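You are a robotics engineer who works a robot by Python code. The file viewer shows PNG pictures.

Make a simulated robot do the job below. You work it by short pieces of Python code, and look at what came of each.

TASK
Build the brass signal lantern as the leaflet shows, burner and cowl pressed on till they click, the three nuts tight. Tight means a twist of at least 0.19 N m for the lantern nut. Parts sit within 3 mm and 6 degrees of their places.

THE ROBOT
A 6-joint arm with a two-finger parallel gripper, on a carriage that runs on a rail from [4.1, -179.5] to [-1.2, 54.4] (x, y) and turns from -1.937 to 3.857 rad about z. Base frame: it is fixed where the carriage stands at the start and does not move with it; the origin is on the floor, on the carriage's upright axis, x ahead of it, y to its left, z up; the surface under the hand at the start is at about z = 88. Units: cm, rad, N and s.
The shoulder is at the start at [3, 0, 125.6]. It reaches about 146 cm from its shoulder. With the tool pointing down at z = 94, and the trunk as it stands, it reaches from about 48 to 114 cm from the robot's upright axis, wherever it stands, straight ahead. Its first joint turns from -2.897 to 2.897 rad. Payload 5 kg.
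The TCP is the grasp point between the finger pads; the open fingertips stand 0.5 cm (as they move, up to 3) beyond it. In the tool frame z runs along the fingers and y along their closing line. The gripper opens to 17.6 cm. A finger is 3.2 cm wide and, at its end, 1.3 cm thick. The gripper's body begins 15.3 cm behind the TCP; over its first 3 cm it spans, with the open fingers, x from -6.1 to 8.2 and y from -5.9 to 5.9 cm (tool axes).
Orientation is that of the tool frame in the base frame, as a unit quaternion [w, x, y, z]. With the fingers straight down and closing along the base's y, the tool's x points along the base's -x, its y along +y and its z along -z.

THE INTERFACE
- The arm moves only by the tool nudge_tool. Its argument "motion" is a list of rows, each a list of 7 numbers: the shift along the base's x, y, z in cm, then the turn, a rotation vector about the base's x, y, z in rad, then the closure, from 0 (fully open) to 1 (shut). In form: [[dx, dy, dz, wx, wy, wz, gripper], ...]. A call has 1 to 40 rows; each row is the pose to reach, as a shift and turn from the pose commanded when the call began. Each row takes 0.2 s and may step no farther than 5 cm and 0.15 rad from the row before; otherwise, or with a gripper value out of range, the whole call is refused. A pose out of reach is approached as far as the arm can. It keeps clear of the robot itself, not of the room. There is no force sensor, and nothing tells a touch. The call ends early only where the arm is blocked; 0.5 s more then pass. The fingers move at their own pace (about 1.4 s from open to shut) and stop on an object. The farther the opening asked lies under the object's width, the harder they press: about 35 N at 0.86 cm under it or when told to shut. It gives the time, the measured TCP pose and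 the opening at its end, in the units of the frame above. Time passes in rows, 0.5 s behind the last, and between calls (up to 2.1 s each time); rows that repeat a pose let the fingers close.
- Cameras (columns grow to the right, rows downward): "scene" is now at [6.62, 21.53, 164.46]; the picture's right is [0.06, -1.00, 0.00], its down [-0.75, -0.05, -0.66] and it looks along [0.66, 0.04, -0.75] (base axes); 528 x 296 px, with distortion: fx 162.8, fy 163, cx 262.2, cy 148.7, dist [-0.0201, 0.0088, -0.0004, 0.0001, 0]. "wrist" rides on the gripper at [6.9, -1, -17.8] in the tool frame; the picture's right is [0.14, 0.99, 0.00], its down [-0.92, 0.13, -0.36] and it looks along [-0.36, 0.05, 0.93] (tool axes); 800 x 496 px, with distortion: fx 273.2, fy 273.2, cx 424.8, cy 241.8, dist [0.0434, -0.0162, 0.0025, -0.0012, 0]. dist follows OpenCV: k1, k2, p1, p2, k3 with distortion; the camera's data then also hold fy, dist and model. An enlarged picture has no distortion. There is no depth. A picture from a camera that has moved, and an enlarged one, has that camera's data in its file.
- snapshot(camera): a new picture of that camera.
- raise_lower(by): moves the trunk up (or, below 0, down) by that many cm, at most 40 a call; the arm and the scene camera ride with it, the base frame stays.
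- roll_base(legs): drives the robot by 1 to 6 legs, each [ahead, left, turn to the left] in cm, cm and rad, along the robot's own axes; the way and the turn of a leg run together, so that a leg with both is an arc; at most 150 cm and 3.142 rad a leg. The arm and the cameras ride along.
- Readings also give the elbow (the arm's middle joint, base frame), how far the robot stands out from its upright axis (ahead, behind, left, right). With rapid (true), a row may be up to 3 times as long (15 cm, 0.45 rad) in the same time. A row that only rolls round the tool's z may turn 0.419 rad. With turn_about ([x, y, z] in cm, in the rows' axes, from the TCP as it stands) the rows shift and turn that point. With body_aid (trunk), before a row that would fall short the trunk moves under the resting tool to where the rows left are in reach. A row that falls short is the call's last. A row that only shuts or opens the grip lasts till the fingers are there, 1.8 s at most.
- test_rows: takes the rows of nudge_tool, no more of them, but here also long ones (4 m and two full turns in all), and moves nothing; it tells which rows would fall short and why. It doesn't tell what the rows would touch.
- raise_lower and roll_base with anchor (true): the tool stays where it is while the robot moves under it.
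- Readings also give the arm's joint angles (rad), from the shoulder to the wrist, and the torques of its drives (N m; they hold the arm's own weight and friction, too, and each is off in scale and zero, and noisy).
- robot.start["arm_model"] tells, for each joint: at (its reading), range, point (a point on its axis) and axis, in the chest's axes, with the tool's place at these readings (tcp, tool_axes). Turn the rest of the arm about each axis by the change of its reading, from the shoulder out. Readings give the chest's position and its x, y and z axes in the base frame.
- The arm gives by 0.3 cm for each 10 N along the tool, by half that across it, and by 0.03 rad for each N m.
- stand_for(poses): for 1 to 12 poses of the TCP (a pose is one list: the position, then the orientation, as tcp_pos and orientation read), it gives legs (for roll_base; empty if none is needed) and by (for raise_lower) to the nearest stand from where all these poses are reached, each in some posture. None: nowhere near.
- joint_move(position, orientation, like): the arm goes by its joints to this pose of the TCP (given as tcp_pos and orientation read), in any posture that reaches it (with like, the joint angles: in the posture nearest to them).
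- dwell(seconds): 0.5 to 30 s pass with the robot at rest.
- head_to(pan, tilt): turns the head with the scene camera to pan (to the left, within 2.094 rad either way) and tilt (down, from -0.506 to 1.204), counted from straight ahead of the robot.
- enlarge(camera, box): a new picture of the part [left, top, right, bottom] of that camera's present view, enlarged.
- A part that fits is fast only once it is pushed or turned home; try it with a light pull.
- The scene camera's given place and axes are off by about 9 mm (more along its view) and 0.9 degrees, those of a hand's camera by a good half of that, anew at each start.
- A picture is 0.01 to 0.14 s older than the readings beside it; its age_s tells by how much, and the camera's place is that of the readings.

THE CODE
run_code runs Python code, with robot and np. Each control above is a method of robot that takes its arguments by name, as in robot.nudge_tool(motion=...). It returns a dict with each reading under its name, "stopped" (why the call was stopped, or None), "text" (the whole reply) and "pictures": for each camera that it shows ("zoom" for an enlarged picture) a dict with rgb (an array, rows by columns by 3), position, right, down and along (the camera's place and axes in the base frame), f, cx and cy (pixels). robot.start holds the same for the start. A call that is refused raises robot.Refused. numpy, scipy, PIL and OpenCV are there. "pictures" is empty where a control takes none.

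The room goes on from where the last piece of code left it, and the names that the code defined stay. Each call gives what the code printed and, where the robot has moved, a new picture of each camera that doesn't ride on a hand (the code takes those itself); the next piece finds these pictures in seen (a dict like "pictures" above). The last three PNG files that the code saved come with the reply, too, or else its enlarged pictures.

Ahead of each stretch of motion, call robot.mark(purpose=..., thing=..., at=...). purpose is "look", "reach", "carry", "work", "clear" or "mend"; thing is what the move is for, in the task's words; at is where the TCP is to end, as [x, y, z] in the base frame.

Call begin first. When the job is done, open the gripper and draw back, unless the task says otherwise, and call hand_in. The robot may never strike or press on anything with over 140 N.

Request:
begin()

```text
The code runs in /workdir/runs/start0.
clock: 0.0
tcp_pos: [62.94, -26.43, 113.12]
orientation: [0.0, -0.001, 1.0, 0.001]
opening: 17.61
joint angles: [0.414, 0.473, 0.0, 2.023, 0.0, 0.646, -0.414]
joint torques: [0.05, -45.73, 2.19, -14.44, 0.34, 0.06, -0.14]
elbow: [33.88, -13.57, 181.59]
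trunk travel left (down, up): [-22.3, 12.7]
robot x, y, heading: [-0.08, -0.37, 0.0]
stands out: [70.0, 24.7, 77.7, 202.8]
chest position: [-0.01, -0.03, 125.61]
chest axes: [[1.0, 0.0, 0.0], [0.0, 1.0, 0.0], [0.0, 0.0, 1.0]]
head pan, tilt: [0.061, 0.853]
at 0 s; pictures: scene
```

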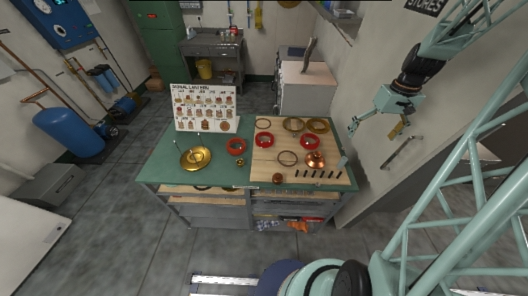

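```python
print(robot.start.keys())
print(robot.start['text'])
print(robot.start['arm_model'])
from PIL import Image
def sv(p,name):
    Image.fromarray(np.asarray(p['rgb']).astype(np.uint8)).save(name)
r=robot.enlarge(camera='scene',box=[160,78,248,138]); sv(r['pictures']['zoom'],'leaf.png')
print({k:v for k,v in r['pictures']['zoom'].items() if k!='rgb'}, r['pictures']['zoom']['rgb'].shape)
r=robot.enlarge(camera='scene',box=[160,120,260,190]); sv(r['pictures']['zoom'],'l.png')
r=robot.enlarge(camera='scene',box=[245,110,360,190]); sv(r['pictures']['zoom'],'r.png')
```

```text
dict_keys(['stopped', 'text', 'clock', 'tcp_pos', 'orientation', 'opening', 'joint angles', 'joint torques', 'elbow', 'trunk travel left (down, up)', 'robot x, y, heading', 'stands out', 'chest position', 'chest axes', 'head pan, tilt', 'pictures', 'arm_model'])
clock: 0.0
tcp_pos: [62.94, -26.43, 113.12]
orientation: [0.0, -0.001, 1.0, 0.001]
opening: 17.61
joint angles: [0.414, 0.473, 0.0, 2.023, 0.0, 0.646, -0.414]
joint torques: [0.05, -45.73, 2.19, -14.44, 0.34, 0.06, -0.14]
elbow: [33.88, -13.57, 181.59]
trunk travel left (down, up): [-22.3, 12.7]
robot x, y, heading: [-0.08, -0.37, 0.0]
stands out: [70.0, 24.7, 77.7, 202.8]
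chest position: [-0.01, -0.03, 125.61]
chest axes: [[1.0, 0.0, 0.0], [0.0, 1.0, 0.0], [0.0, 0.0, 1.0]]
head pan, tilt: [0.061, 0.853]
{'at': [0.41417, 0.47281, 0.0, 2.02353, -0.00017, 0.64542, -0.41417], 'range': [[-2.86234, 2.86234], [-1.46608, 2.05949], [0.0, 0.0], [0.03491, 2.56563], [-2.86234, 2.86234], [-2.00713, 2.00713], [-3.00197, 3.00197]], 'point': [[3.0, 0.0, -17.8], [3.0, 0.0, 0.0], [11.13, -3.57, 17.35], [33.75, -13.52, 55.78], [45.33, -18.61, 46.47], [62.94, -26.35, 20.91], [62.94, -26.35, 13.91]], 'axis': [[0.0, 0.0, -1.0], [0.4024, 0.9155, 0.0], [0.0, 0.0, 0.0], [0.4024, 0.9155, 0.0], [0.5506, -0.242, -0.7989], [0.4023, 0.9155, -0.0001], [0.0, 0.0, -1.0]], 'slides': [False, False, False, False, False, False, False], 'tcp': [62.94, -26.35, -12.39], 'tool_axes': [[-1.0, -0.0001, 0.0], [-0.0001, 1.0, 0.0], [0.0, 0.0, -1.0]]}
{'position': array([  6.62,  21.53, 164.46]), 'right': array([ 0.0613, -0.9981,  0.    ]), 'down': array([-0.752 , -0.0462, -0.6575]), 'along': array([ 0.6563,  0.0403, -0.7534]), 'f': 796.7, 'cx': 550.9, 'cy': 348.3, 'age_s': 0.04} (296, 528, 3)
at 0 s; pictures: leaf.png, l.png, r.png
```

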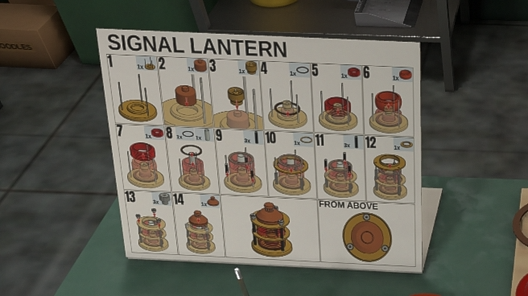

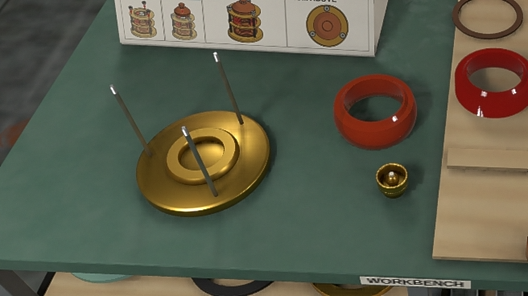

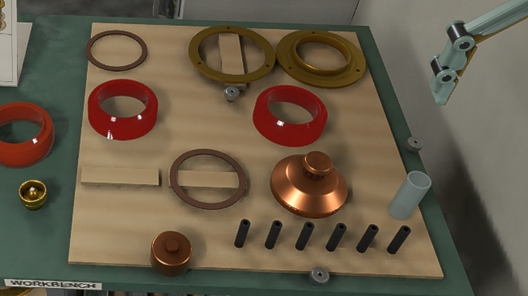

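```python
def zoom(box,cam='scene',name=None,scale=2):
    r=robot.enlarge(camera=cam,box=list(box)); p=r['pictures']['zoom']
    if name:
        im=Image.fromarray(np.asarray(p['rgb']).astype(np.uint8))
        im=im.resize((int(im.width*scale),int(im.height*scale)),Image.LANCZOS); im.save(name)
    return p
p=zoom([168,85,208,110],name='a.png');print(p['f'])
p=zoom([200,85,240,110],name='b.png')
p=zoom([170,103,210,130],name='c.png')
```

```text
1903.5
at 0 s; pictures: a.png, b.png, c.png
```

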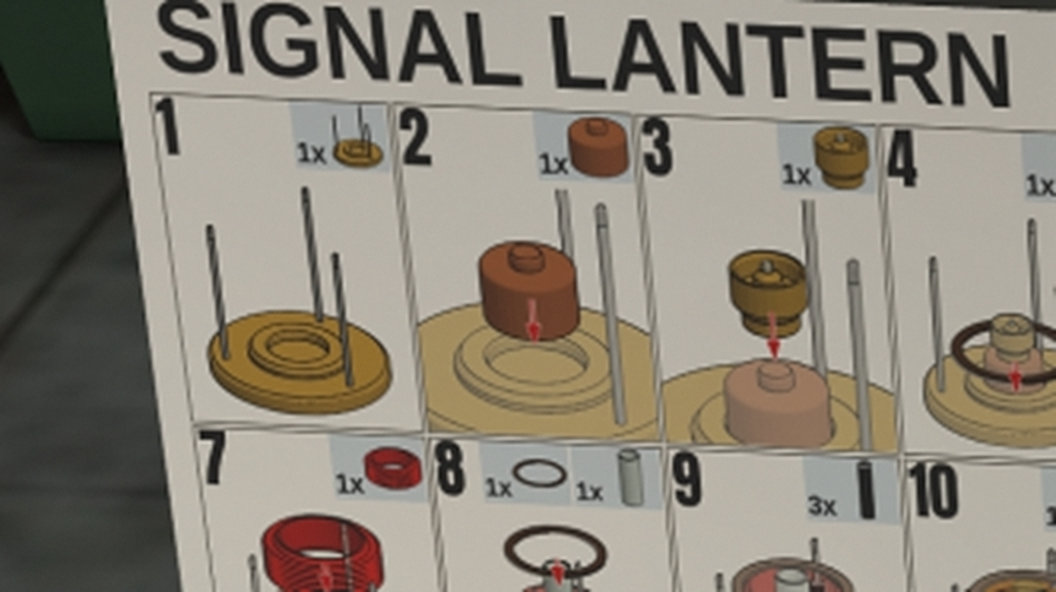

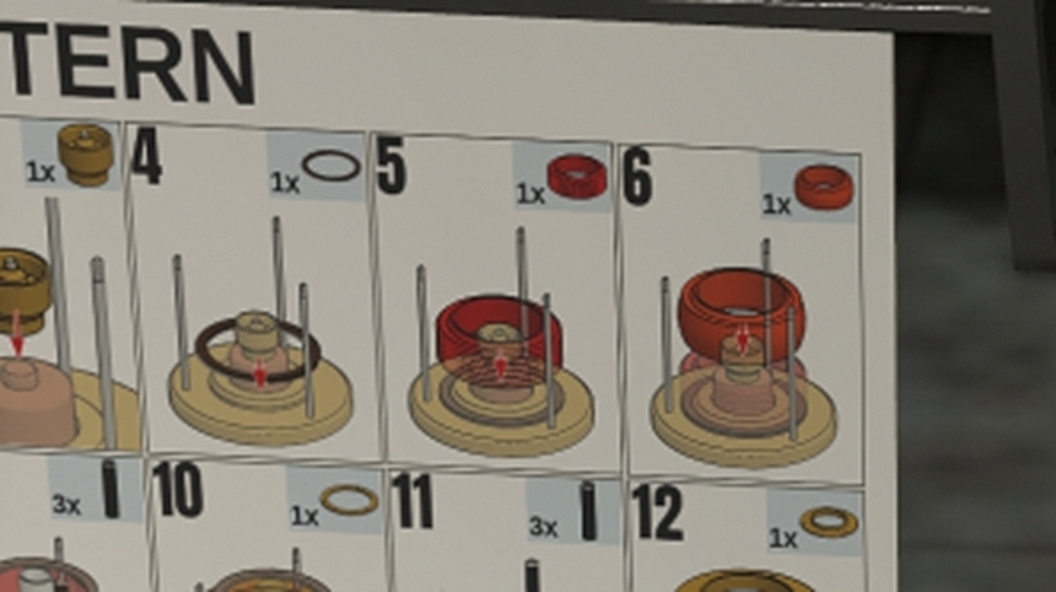

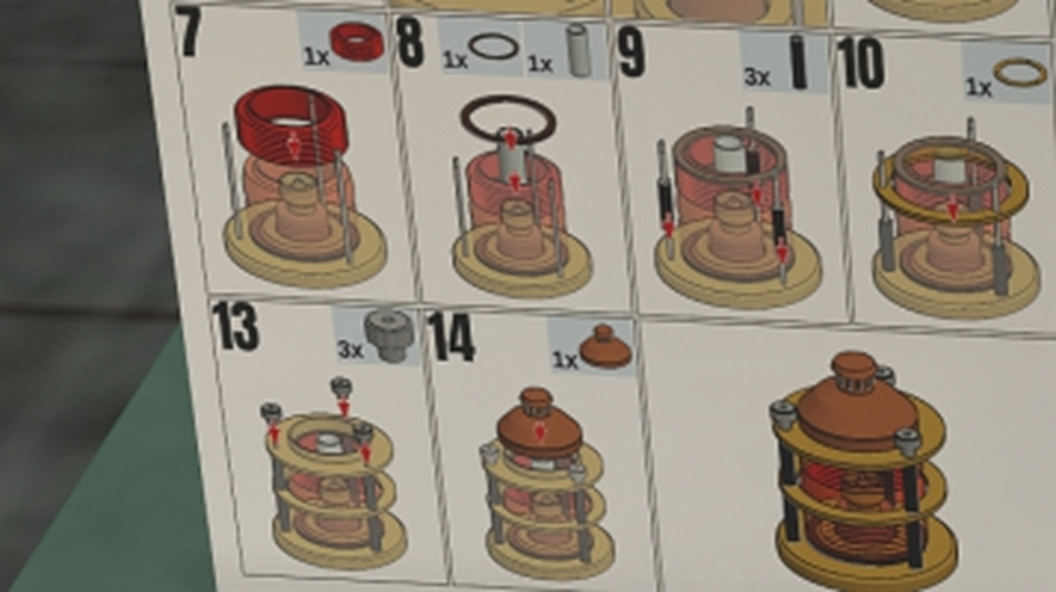

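```python
p=zoom([200,103,240,135],name='a.png')
p=zoom([185,110,225,135],name='b.png')
r=robot.snapshot(camera='wrist'); W0=r['pictures']['wrist']; sv(W0,'w.png')
print({k:v for k,v in W0.items() if k!='rgb'})
print(r['text'])
```

```text
{'position': array([ 56.05, -27.39, 131.  ]), 'right': array([-1.375e-01,  9.905e-01, -2.000e-04]), 'down': array([0.9232, 0.1283, 0.3624]), 'along': array([ 0.3589,  0.0496, -0.932 ]), 'f': 273.2, 'cx': 424.8, 'cy': 241.8, 'fy': 273.2, 'dist': array([ 0.0434, -0.0162,  0.0025, -0.0012,  0.    ]), 'model': 'radial', 'age_s': 0.035}
taken
at 0 s; pictures: a.png, b.png, w.png
```

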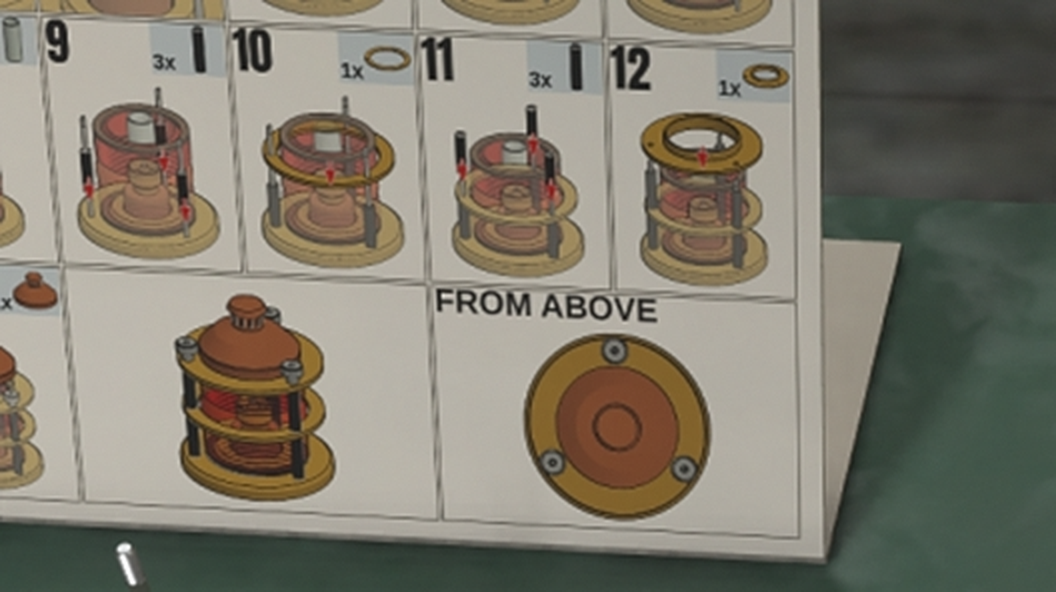

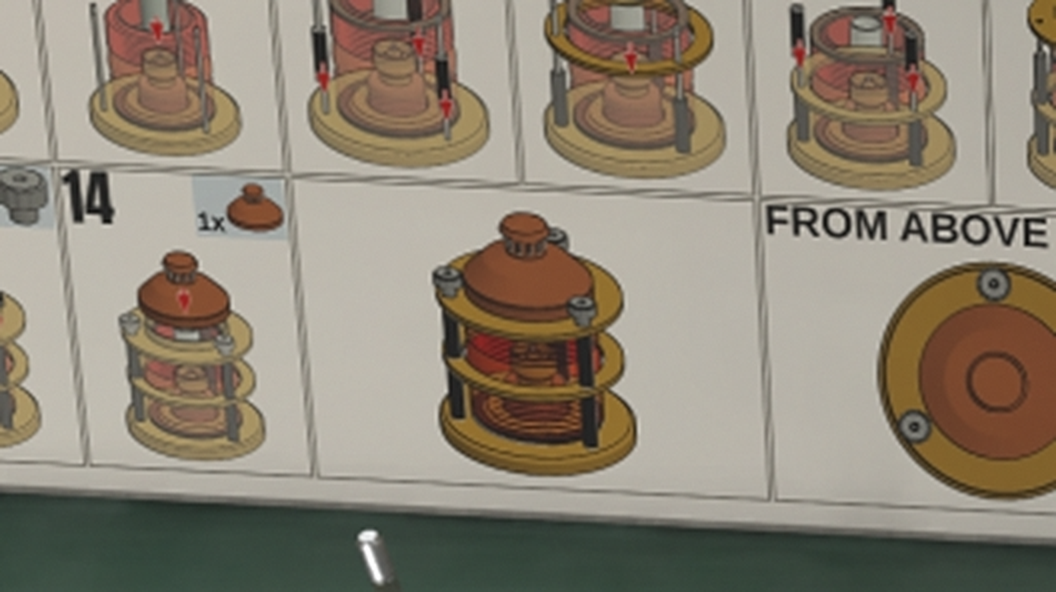

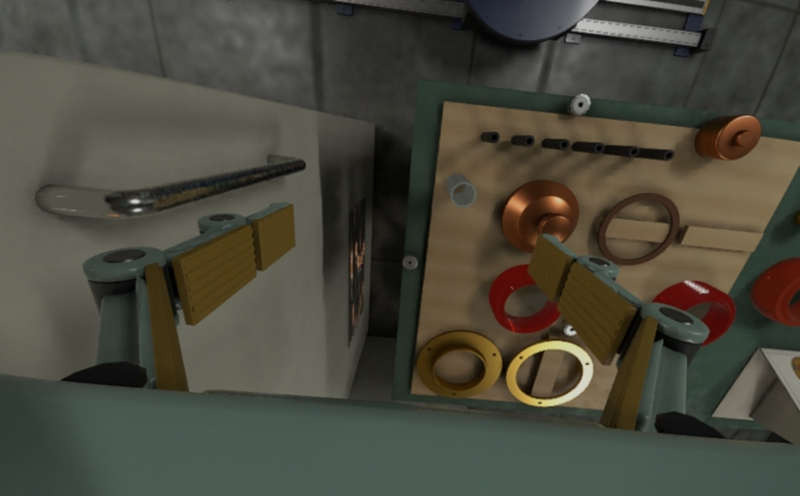

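```python
p=zoom([400,80,600,204],cam='wrist',name='a.png',scale=1.5)
p=zoom([580,90,780,214],cam='wrist',name='b.png',scale=1.5)
p=zoom([400,290,620,420],cam='wrist',name='c.png',scale=1.5)
```

```text
at 0 s; pictures: a.png, b.png, c.png
```

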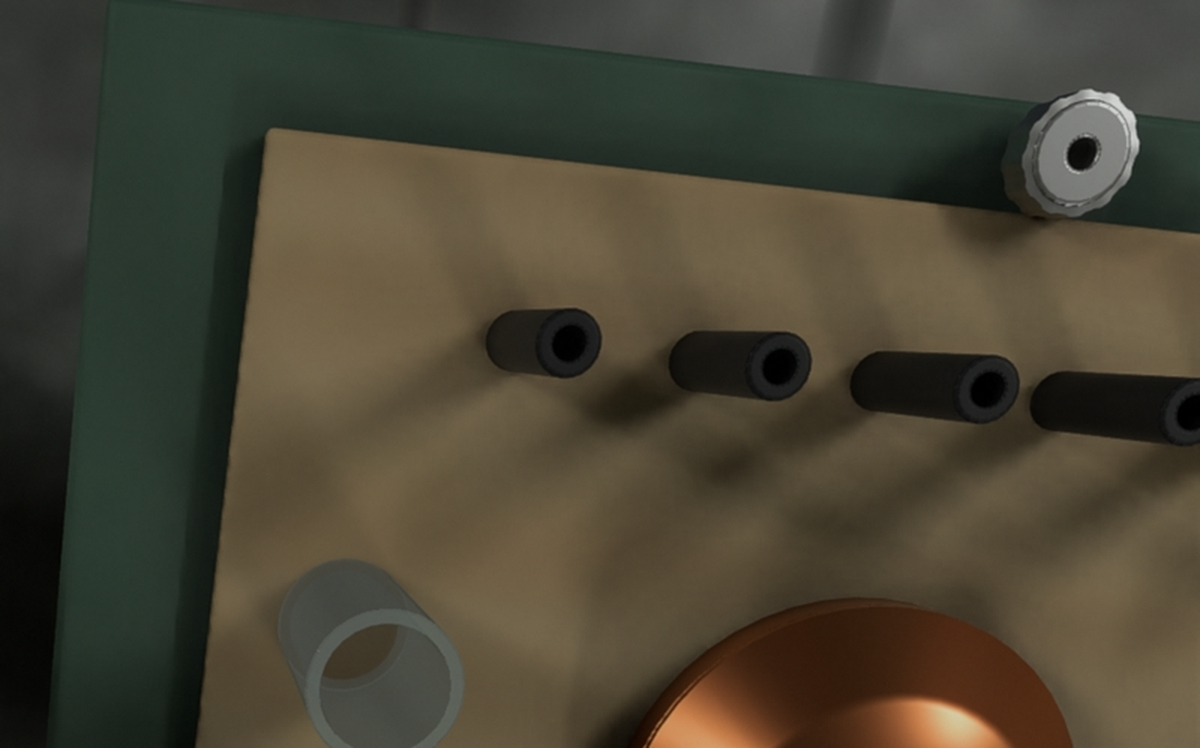

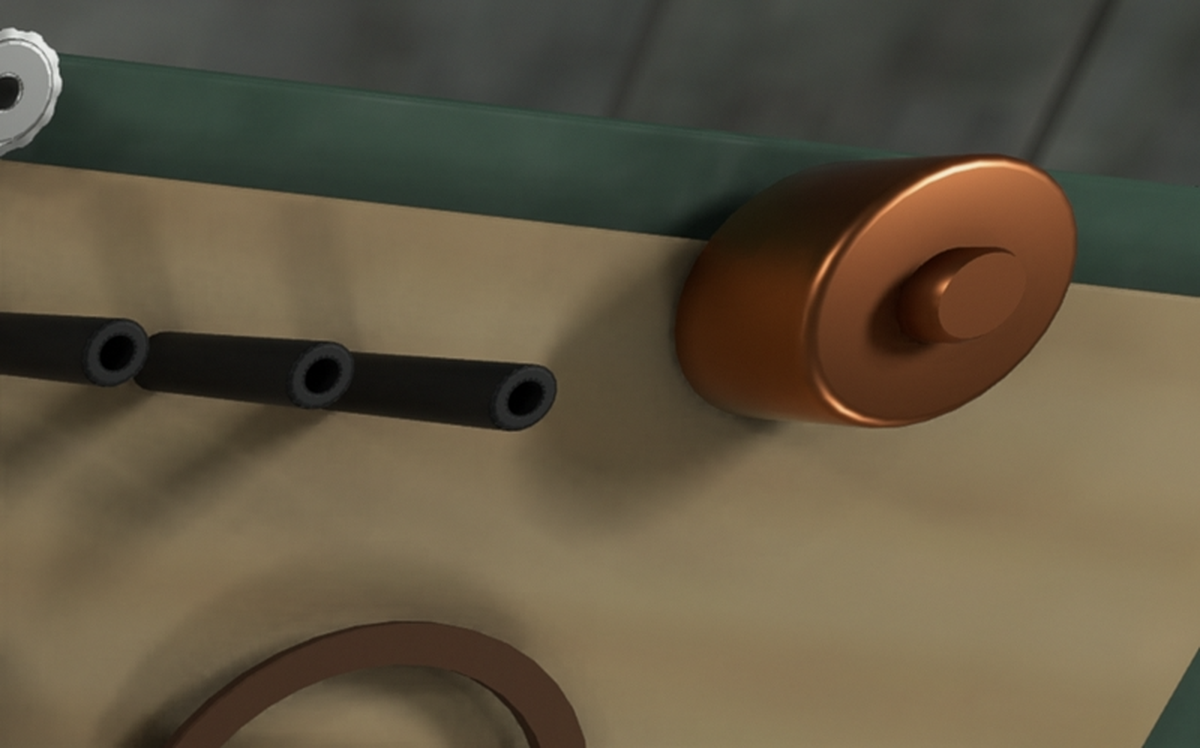

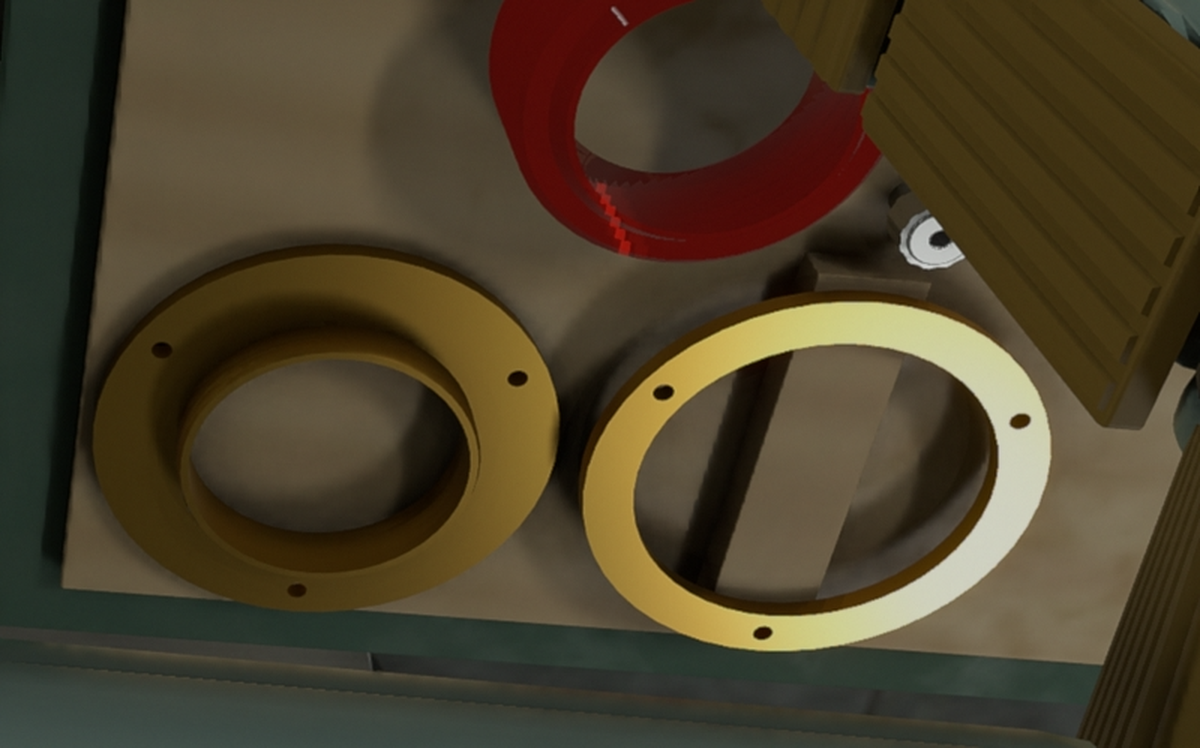

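```python
p=zoom([245,112,305,150],name='a.png')
p=zoom([280,112,340,150],name='b.png')
p=zoom([290,146,355,186],name='c.png')
```

```text
at 0 s; pictures: a.png, b.png, c.png
```

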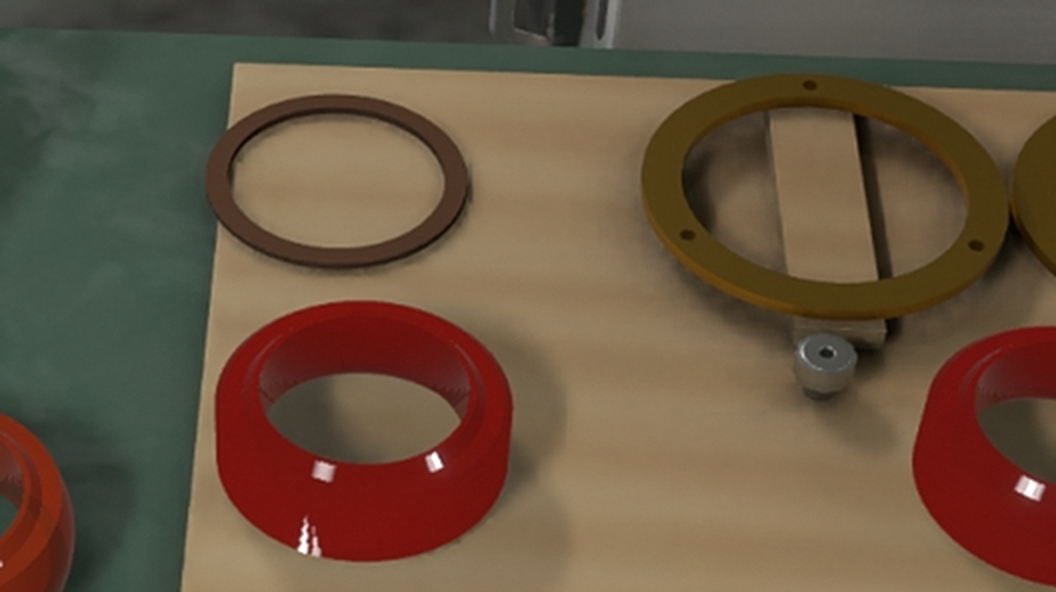

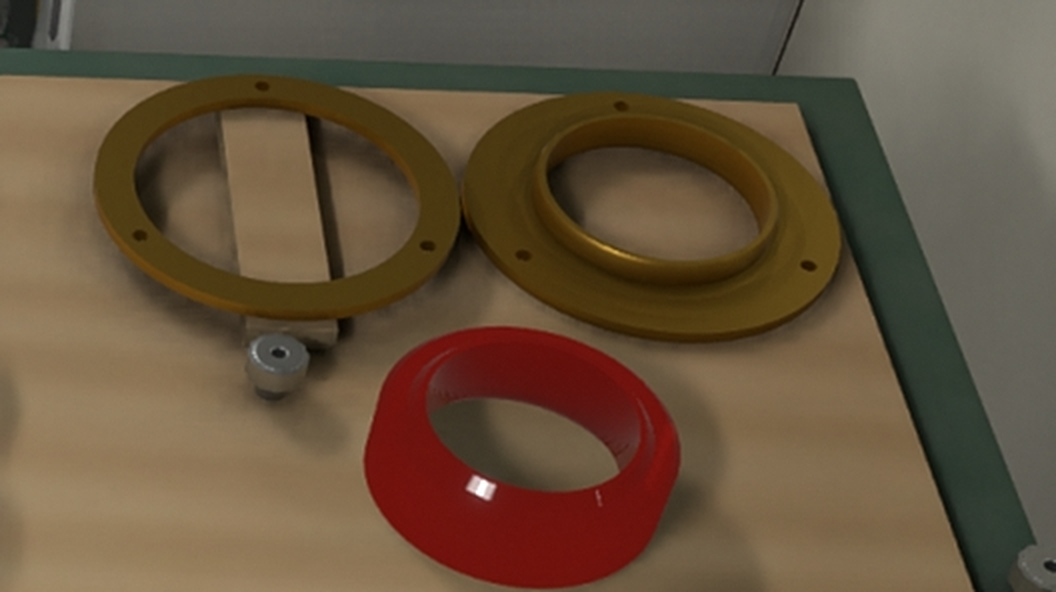

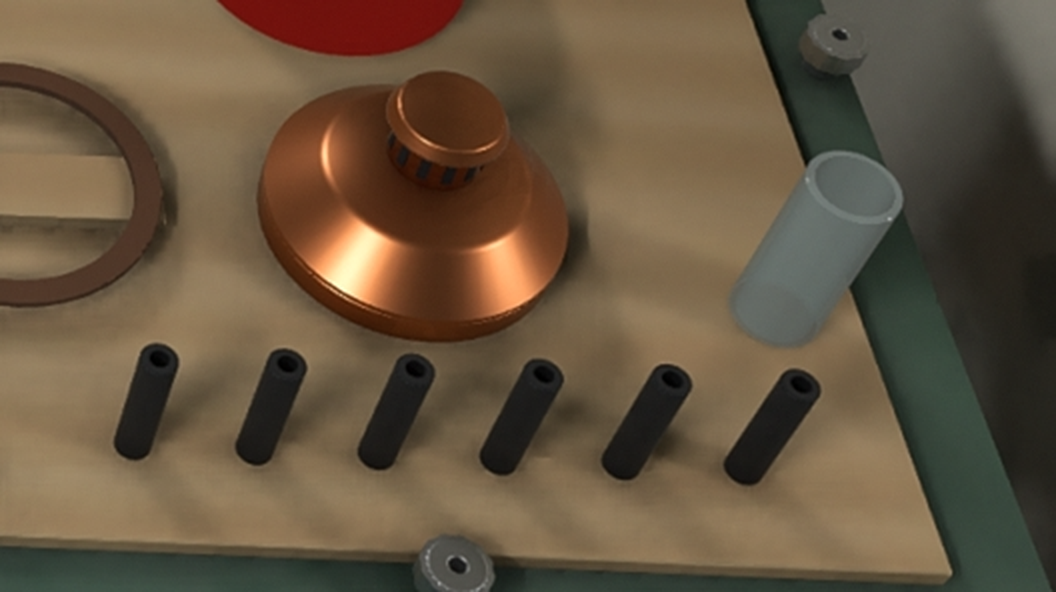

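```python
p=zoom([165,130,230,175],name='a.png')
p=zoom([215,133,275,170],name='b.png')
p=zoom([250,148,315,188],name='c.png')
```

```text
at 0 s; pictures: a.png, b.png, c.png
```

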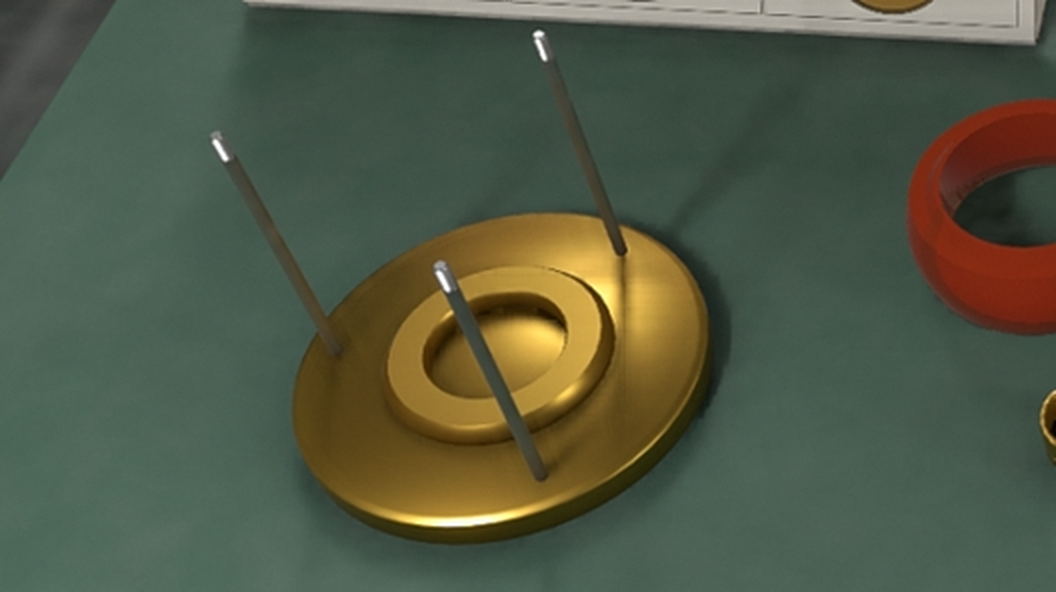

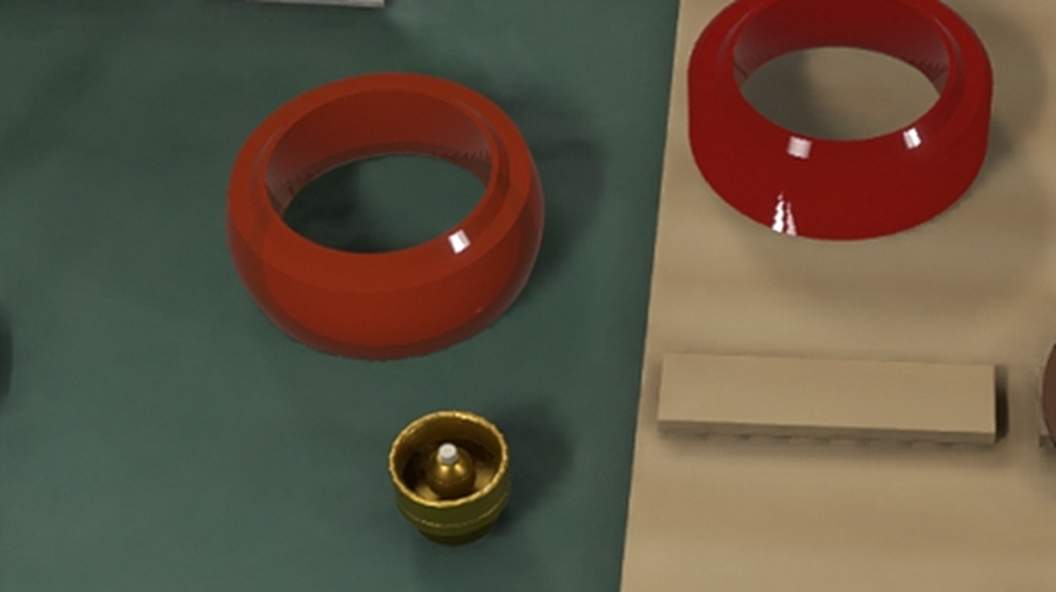

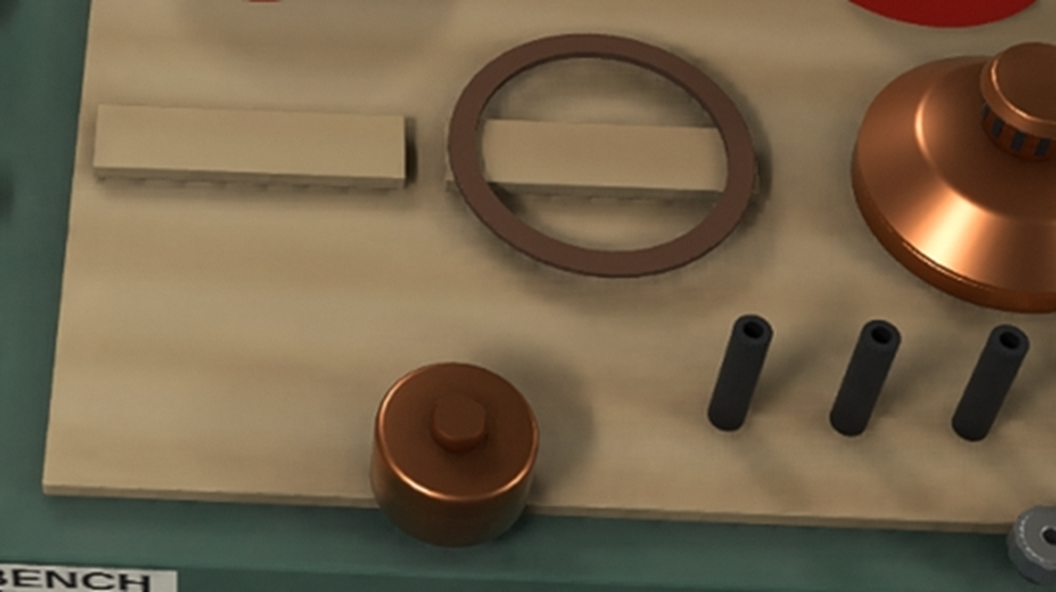

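```python
import time
t=time.time()
p=zoom([335,60,455,150],name='a.png')
p=zoom([70,180,330,400],cam='wrist',name='b.png',scale=1.5)
p=zoom([490,210,730,420],cam='wrist',name='c.png',scale=1.5)
print(time.time()-t, p['rgb'].shape, {k:v for k,v in p.items() if k!='rgb'})
import os; print(os.cpu_count())
```

```text
4.48268985748291 (499, 800, 3) {'position': array([ 56.05, -27.39, 131.  ]), 'right': array([-1.375e-01,  9.905e-01, -2.000e-04]), 'down': array([0.9232, 0.1283, 0.3624]), 'along': array([ 0.3589,  0.0496, -0.932 ]), 'f': 660.9, 'cx': -38.1, 'cy': 76.9, 'age_s': 0.035}
2
at 0 s; pictures: a.png, b.png, c.png
```

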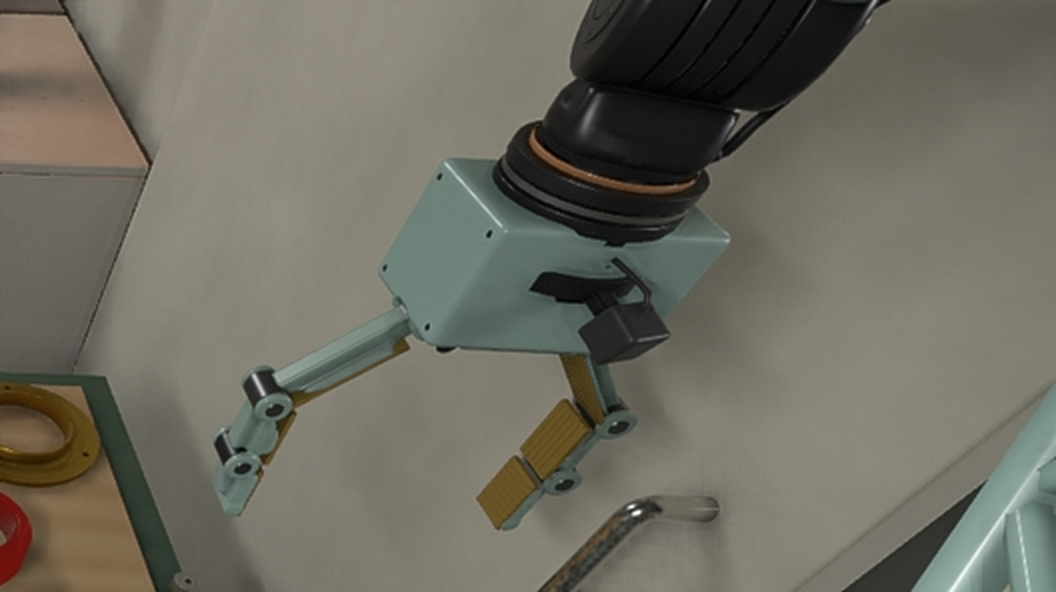

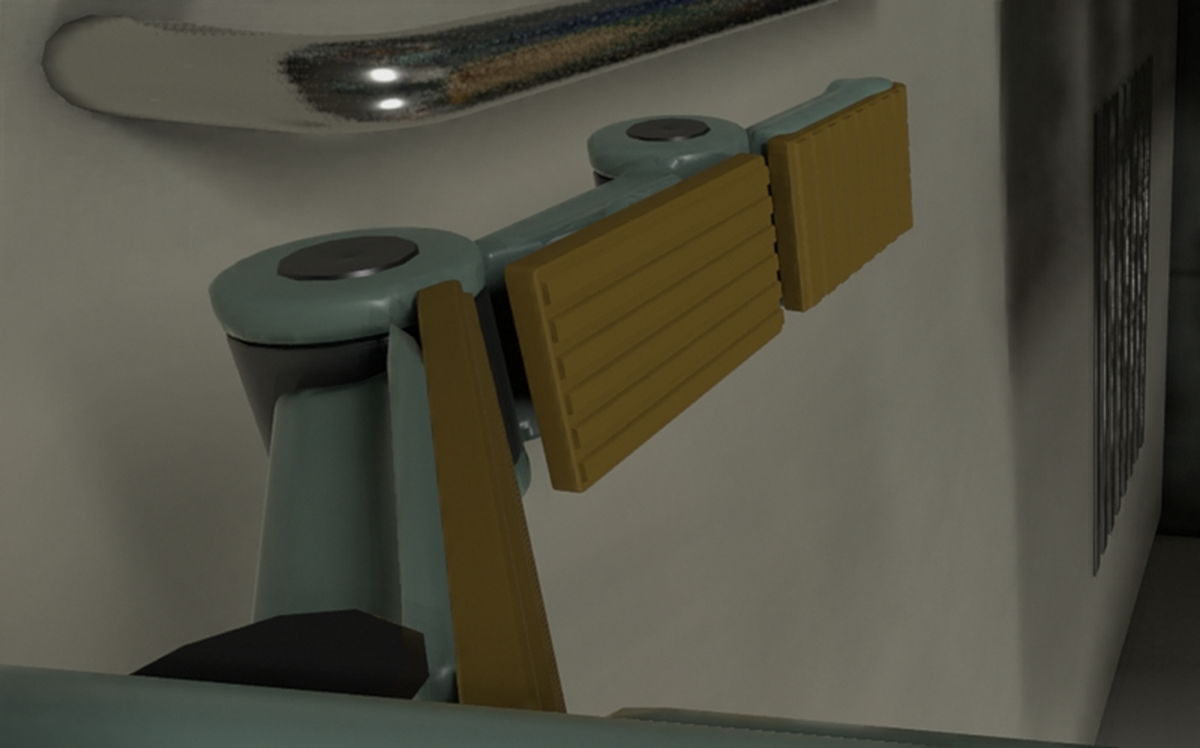

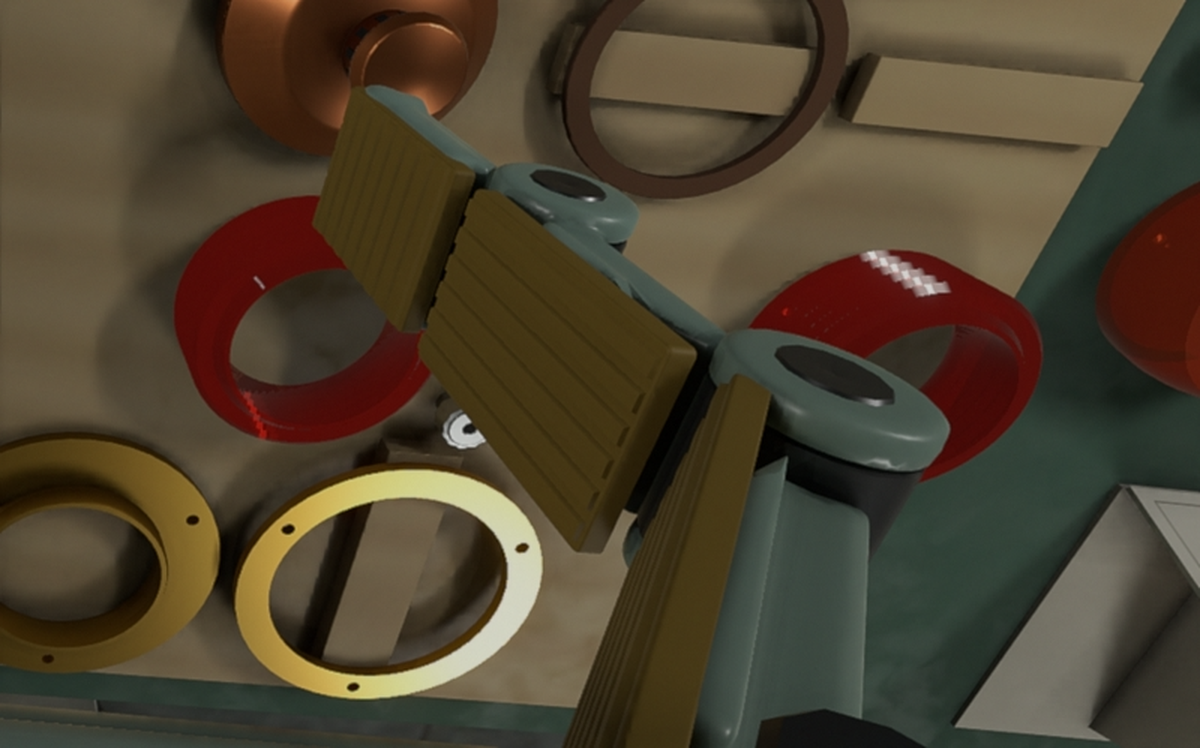

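```python
lib = r'''
import numpy as np, cv2, pickle, time
from PIL import Image, ImageDraw
from scipy.spatial.transform import Rotation as Rot
from scipy.optimize import least_squares
from scipy.ndimage import map_coordinates, gaussian_filter
np.set_printoptions(precision=3,suppress=True,linewidth=160)
def q2R(q): return Rot.from_quat([q[1],q[2],q[3],q[0]]).as_matrix()
def R2q(R):
    q=Rot.from_matrix(R).as_quat(); return [float(q[3]),float(q[0]),float(q[1]),float(q[2])]
def rv(v): return Rot.from_rotvec(v).as_matrix()
def Rz(a): return rv([0,0,a])
RD=np.diag([-1.,1,-1])
def ortho(R):
    u,s,vt=np.linalg.svd(R); return u@vt
class View:
    def __init__(s,cam,p,img=None,f=None,cx=None,cy=None):
        s.cam=cam; s.pos=np.array(p['position'],float)
        s.R=ortho(np.array([p['right'],p['down'],p['along']],float).T)
        s.img=np.asarray(p['rgb']).astype(np.uint8) if img is None else img
        s.f=p['f'] if f is None else f; s.cx=p['cx'] if cx is None else cx; s.cy=p['cy'] if cy is None else cy
        s.d=np.zeros(6)
    def pose(s,cal=None,d=None):
        c=(CAL[s.cam] if cal is None else cal)+(s.d if d is None else d)
        return s.pos+s.R@c[:3], s.R@rv(c[3:6])
    def proj(s,P,cal=None,d=None):
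        o,R=s.pose(cal,d); X=(np.asarray(P,float)-o)@R
        return np.stack([s.cx+s.f*X[...,0]/X[...,2], s.cy+s.f*X[...,1]/X[...,2]],-1)
    def ray(s,uv,cal=None,d=None):
        o,R=s.pose(cal,d); uv=np.asarray(uv,float)
        v=np.stack([(uv[...,0]-s.cx)/s.f,(uv[...,1]-s.cy)/s.f,np.ones(uv.shape[:-1])],-1)@R.T
        return o,v/np.linalg.norm(v,axis=-1,keepdims=True)
    def atz(s,uv,z,cal=None,d=None):
        o,v=s.ray(uv,cal,d); return o+v*((z-o[2])/v[...,2])[...,None]
CAL={'scene':np.zeros(6),'wrist':np.zeros(6)}
SIZE={'scene':(528,296),'wrist':(800,496)}
def tri(obs):
    A=np.zeros((3,3));b=np.zeros(3);L=[]
    for v,uv in obs:
        o,d=v.ray(uv); M=np.eye(3)-np.outer(d,d); A+=M;b+=M@o;L.append((M,o))
    P=np.linalg.solve(A,b)
    return P,[round(float(np.linalg.norm(M@(P-o))),3) for M,o in L]
def circ(x,y,z,r,a=None):
    if a is None: a=np.linspace(0,2*np.pi,90)
    return np.stack([x+r*np.cos(a),y+r*np.sin(a),z+0*a],-1)
def show(v,name,box=None,scale=None,lines=(),pts=(),grid=0,gamma=1.0,W=1200):
    H0,W0=v.img.shape[:2]
    if box is None: box=[0,0,W0,H0]
    box=[int(round(b)) for b in box]
    im=Image.fromarray(v.img).crop(box)
    if gamma!=1: im=Image.fromarray((255*(np.asarray(im)/255.)**gamma).astype(np.uint8))
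    if scale is None: scale=min(W/im.width,900/im.height)
    im=im.resize((int(round(im.width*scale)),int(round(im.height*scale))),Image.BICUBIC if scale>1 else Image.LANCZOS)
    sx=im.width/(box[2]-box[0]); sy=im.height/(box[3]-box[1])
    a=np.array(im); T=lambda p:((np.asarray(p,float)-box[:2]+.5)*[sx,sy]-.5)
    cols=[(0,255,255),(255,255,0),(0,255,0),(255,0,255),(255,255,255),(80,120,255)]
    for i,l in enumerate(lines):
        l=np.asarray(l,float); uv=v.proj(l) if l.shape[-1]==3 else l
        cv2.polylines(a,[np.round(np.clip(T(uv),-2e4,2e4)*16).astype(np.int32)],False,cols[i%6],1,cv2.LINE_AA,4)
    for i,l in enumerate(pts):
        l=np.atleast_2d(np.asarray(l,float))
        if l.size==0: continue
        uv=v.proj(l) if l.shape[-1]==3 else l
        for p in T(uv): cv2.circle(a,tuple(int(k) for k in np.round(np.clip(p,-2e4,2e4)*16)),24,cols[(i+3)%6],-1,cv2.LINE_AA,4)
    im=Image.fromarray(a); d=ImageDraw.Draw(im)
    if grid:
        for x in range((box[0]//grid+1)*grid,box[2],grid):
            X=T([x,0])[0]; d.line([X,0,X,8],fill='white'); d.text((X+2,8),str(x),fill='white')
            for y in range((box[1]//grid+1)*grid,box[3],grid):
                Y=T([0,y])[1]; d.line([X-2,Y,X+2,Y],fill='white'); d.line([X,Y-2,X,Y+2],fill='white')
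        for y in range((box[1]//grid+1)*grid,box[3],grid):
            Y=T([0,y])[1]; d.line([0,Y,8,Y],fill='white'); d.text((10,Y-5),str(y),fill='white')
    if name: im.save(name)
    return im
def boxof(v,P,m=30):
    uv=v.proj(np.asarray(P).reshape(-1,3)); return [uv[:,0].min()-m,uv[:,1].min()-m,uv[:,0].max()+m,uv[:,1].max()+m]
def mosaic(robot,cam,box,k=6):
    W,H=SIZE[cam]; tw,th=W/k,H/k
    box=[max(0,box[0]),max(0,box[1]),min(W,box[2]),min(H,box[3])]
    ov=0.88
    nx=max(1,int(np.ceil((box[2]-box[0]-tw)/(tw*ov)-1e-6))+1); ny=max(1,int(np.ceil((box[3]-box[1]-th)/(th*ov)-1e-6))+1)
    xs=np.linspace(box[0],box[2]-tw,nx) if nx>1 else [np.clip((box[0]+box[2]-tw)/2,0,W-tw)]
    ys=np.linspace(box[1],box[3]-th,ny) if ny>1 else [np.clip((box[1]+box[3]-th)/2,0,H-th)]
    T=[robot.enlarge(camera=cam,box=[float(x),float(y),float(min(W,x+tw)),float(min(H,y+th))])['pictures']['zoom'] for y in ys for x in xs]
    if len(T)==1: return View(cam,T[0])
    f=max(t['f'] for t in T)
    ex=np.array([[-t['cx']/t['f'],-t['cy']/t['f'],(t['rgb'].shape[1]-1-t['cx'])/t['f'],(t['rgb'].shape[0]-1-t['cy'])/t['f']] for t in T])*f
    cx=-ex[:,0].min(); cy=-ex[:,1].min(); w=int(ex[:,2].max()+cx)+1; h=int(ex[:,3].max()+cy)+1
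    acc=np.zeros((h,w,3),np.float32); ws=np.zeros((h,w),np.float32)
    for t in T:
        s=f/t['f']; M=np.array([[s,0,cx-s*t['cx']],[0,s,cy-s*t['cy']]]); im=np.asarray(t['rgb']).astype(np.float32); hh,ww=im.shape[:2]
        wt=np.outer(np.clip(np.minimum(np.arange(hh),np.arange(hh)[::-1])/25.,1e-3,1),np.clip(np.minimum(np.arange(ww),np.arange(ww)[::-1])/25.,1e-3,1)).astype(np.float32)
        wt=cv2.warpAffine(wt,M,(w,h)); acc+=cv2.warpAffine(im,M,(w,h),flags=cv2.INTER_CUBIC,borderMode=cv2.BORDER_REPLICATE)*wt[...,None]; ws+=wt
    return View(cam,T[0],np.clip(acc/np.maximum(ws,1e-9)[...,None],0,255).astype(np.uint8),f,cx,cy)
'''
open('lib0.py','w').write(lib); exec(lib)
V={}
t=time.time()
V['s0']=mosaic(robot,'scene',[135,105,365,198])
V['w0']=mosaic(robot,'wrist',[385,75,800,425],k=5)
print(time.time()-t)
for k,v in V.items(): print(k,v.img.shape,v.f,v.cx,v.cy)
show(V['s0'],'a.png',grid=100,W=1500); show(V['w0'],'b.png',grid=100,W=1500)
```

```text
21.58433961868286
s0 (563, 1389, 3) 974.5 769.2568802575553 264.5042539946047
w0 (1775, 2103, 3) 1395.2 202.95850815850815 852.976885608856
at 0 s; pictures: a.png, b.png
```

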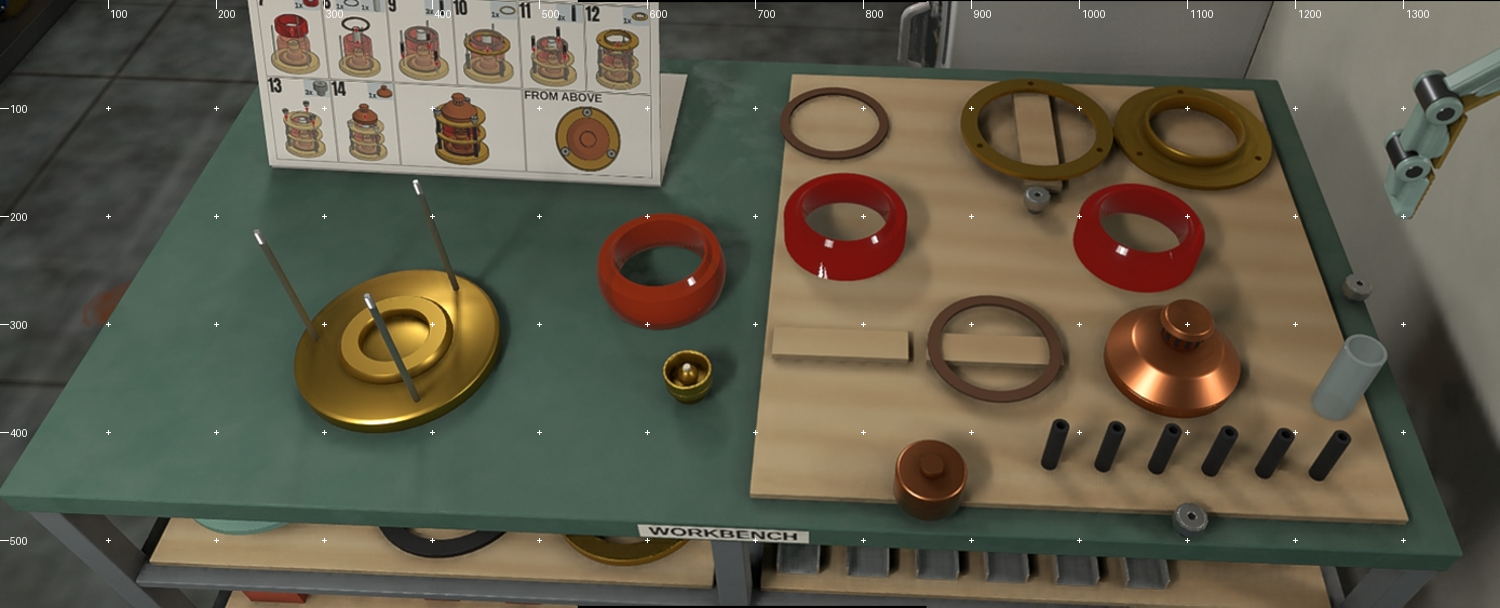

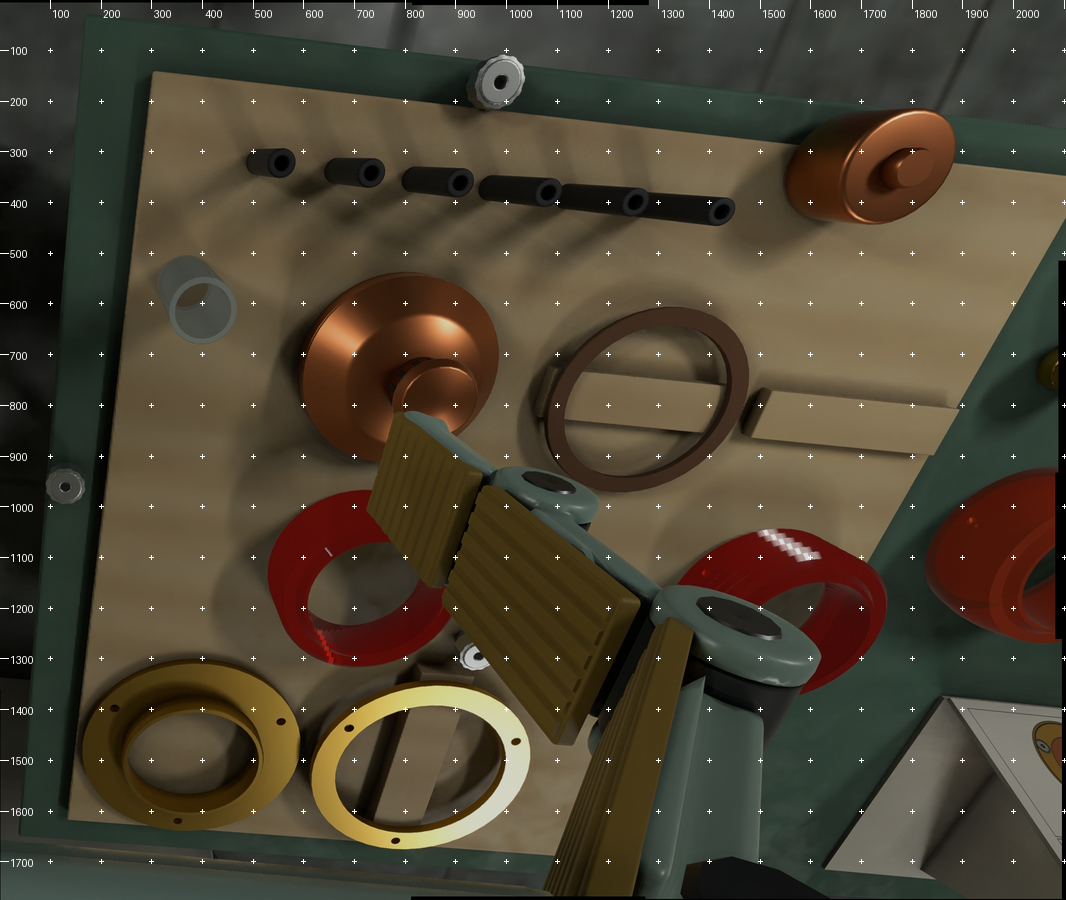

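```python
s0,w0=V['s0'],V['w0']
ks=1500/1389; kw=900/1775
def darkc(v,uv,r):
    uv=np.array(uv,float)
    for it in range(4):
        x0,y0=int(uv[0]-r),int(uv[1]-r); g=v.img[y0:y0+2*r+1,x0:x0+2*r+1].astype(float).mean(2)
        g=gaussian_filter(g,0.7)
        yy,xx=np.mgrid[y0:y0+2*r+1,x0:x0+2*r+1]; m=((xx-uv[0])**2+(yy-uv[1])**2<r*r)
        lo=np.percentile(g[m],3); hi=np.percentile(g[m],75); w=np.clip(((lo+hi)/2-g)/(hi-lo)*4+.5,0,1)*m
        uv=np.array([(w*xx).sum(),(w*yy).sum()])/w.sum()
    return uv
C={'sp0':((1060,424),(721,211)),'sp1':((1117,426),(636,201)),'sp2':((1172,428),(549,192)),'sp3':((1228,431),(461,183)),'sp4':((1285,433),(371,173)),'sp5':((1342,436),(282,163)),
'nutA':((1191,516),(500,82)),'nutB':((1360,283),(65,487)),'nutC':((1037,194),(478,656)),
'g0':((1031,84),(395,841)),'g1':((980,146),(516,741)),'g2':((1099,149),(349,728)),
't0':((1180,92),(178,821)),'t1':((1139,154),(281,721)),'t2':((1257,158),(114,708)),
'bc0':((1408,518),(153,71)),'bc1':((1254,91),(68,820)),'fsp':((933,464),(914,166)),'chim':((1365,351),(203,310)),'cowl':((1189,317),(436,394))}
OB={}
for k,(a,b) in C.items():
    a=(np.array(a)+.5)/ks-.5; b=(np.array(b)+.5)/kw-.5
    if k[0] in 'gt' or k[:3] in('nut',) or k[:2]=='sp':
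        if k!='nutC': b=darkc(w0,b,20 if k[:2]=='sp' or k=='nutA' else 14)
        a=darkc(s0,a,5)
    OB[k]=(a,b); P,e=tri([(s0,a),(w0,b)]); print(k,P,e)
show(s0,'a.png',box=[700,50,1389,520],pts=[[o[0] for o in OB.values()]],W=1400);show(w0,'b.png',pts=[[o[1] for o in OB.values()]])
```

```text
sp0 [54.733  5.516 92.446] [0.696, 0.696]
sp1 [54.899  0.93  92.316] [0.698, 0.698]
sp2 [55.068 -3.681 92.179] [0.705, 0.705]
sp3 [55.245 -8.305 92.03 ] [0.725, 0.725]
sp4 [ 55.421 -12.956  91.876] [0.749, 0.749]
sp5 [ 55.597 -17.635  91.734] [0.777, 0.777]
nutA [49.783 -5.613 87.669] [0.838, 0.838]
nutB [ 78.302 -26.83   85.753] [0.412, 0.412]
nutC [86.537  4.973 88.266] [0.236, 0.236]
g0 [105.861   4.427  87.887] [0.035, 0.035]
g1 [94.088 10.671 88.119] [0.204, 0.204]
g2 [94.934 -2.422 87.589] [0.107, 0.107]
t0 [108.241 -13.607  85.855] [0.131, 0.131]
t1 [96.296 -7.247 86.128] [0.076, 0.076]
t2 [ 97.484 -20.682  85.256] [0.004, 0.004]
bc0 [ 51.78  -24.454  85.905] [0.989, 0.989]
bc1 [110.365 -22.958  84.911] [0.3, 0.3]
fsp [51.14  15.707 91.198] [0.772, 0.772]
chim [ 63.3  -20.67  93.51] [0.592, 0.592]
cowl [66.419 -6.517 92.937] [0.693, 0.693]
at 0 s; pictures: a.png, b.png
```

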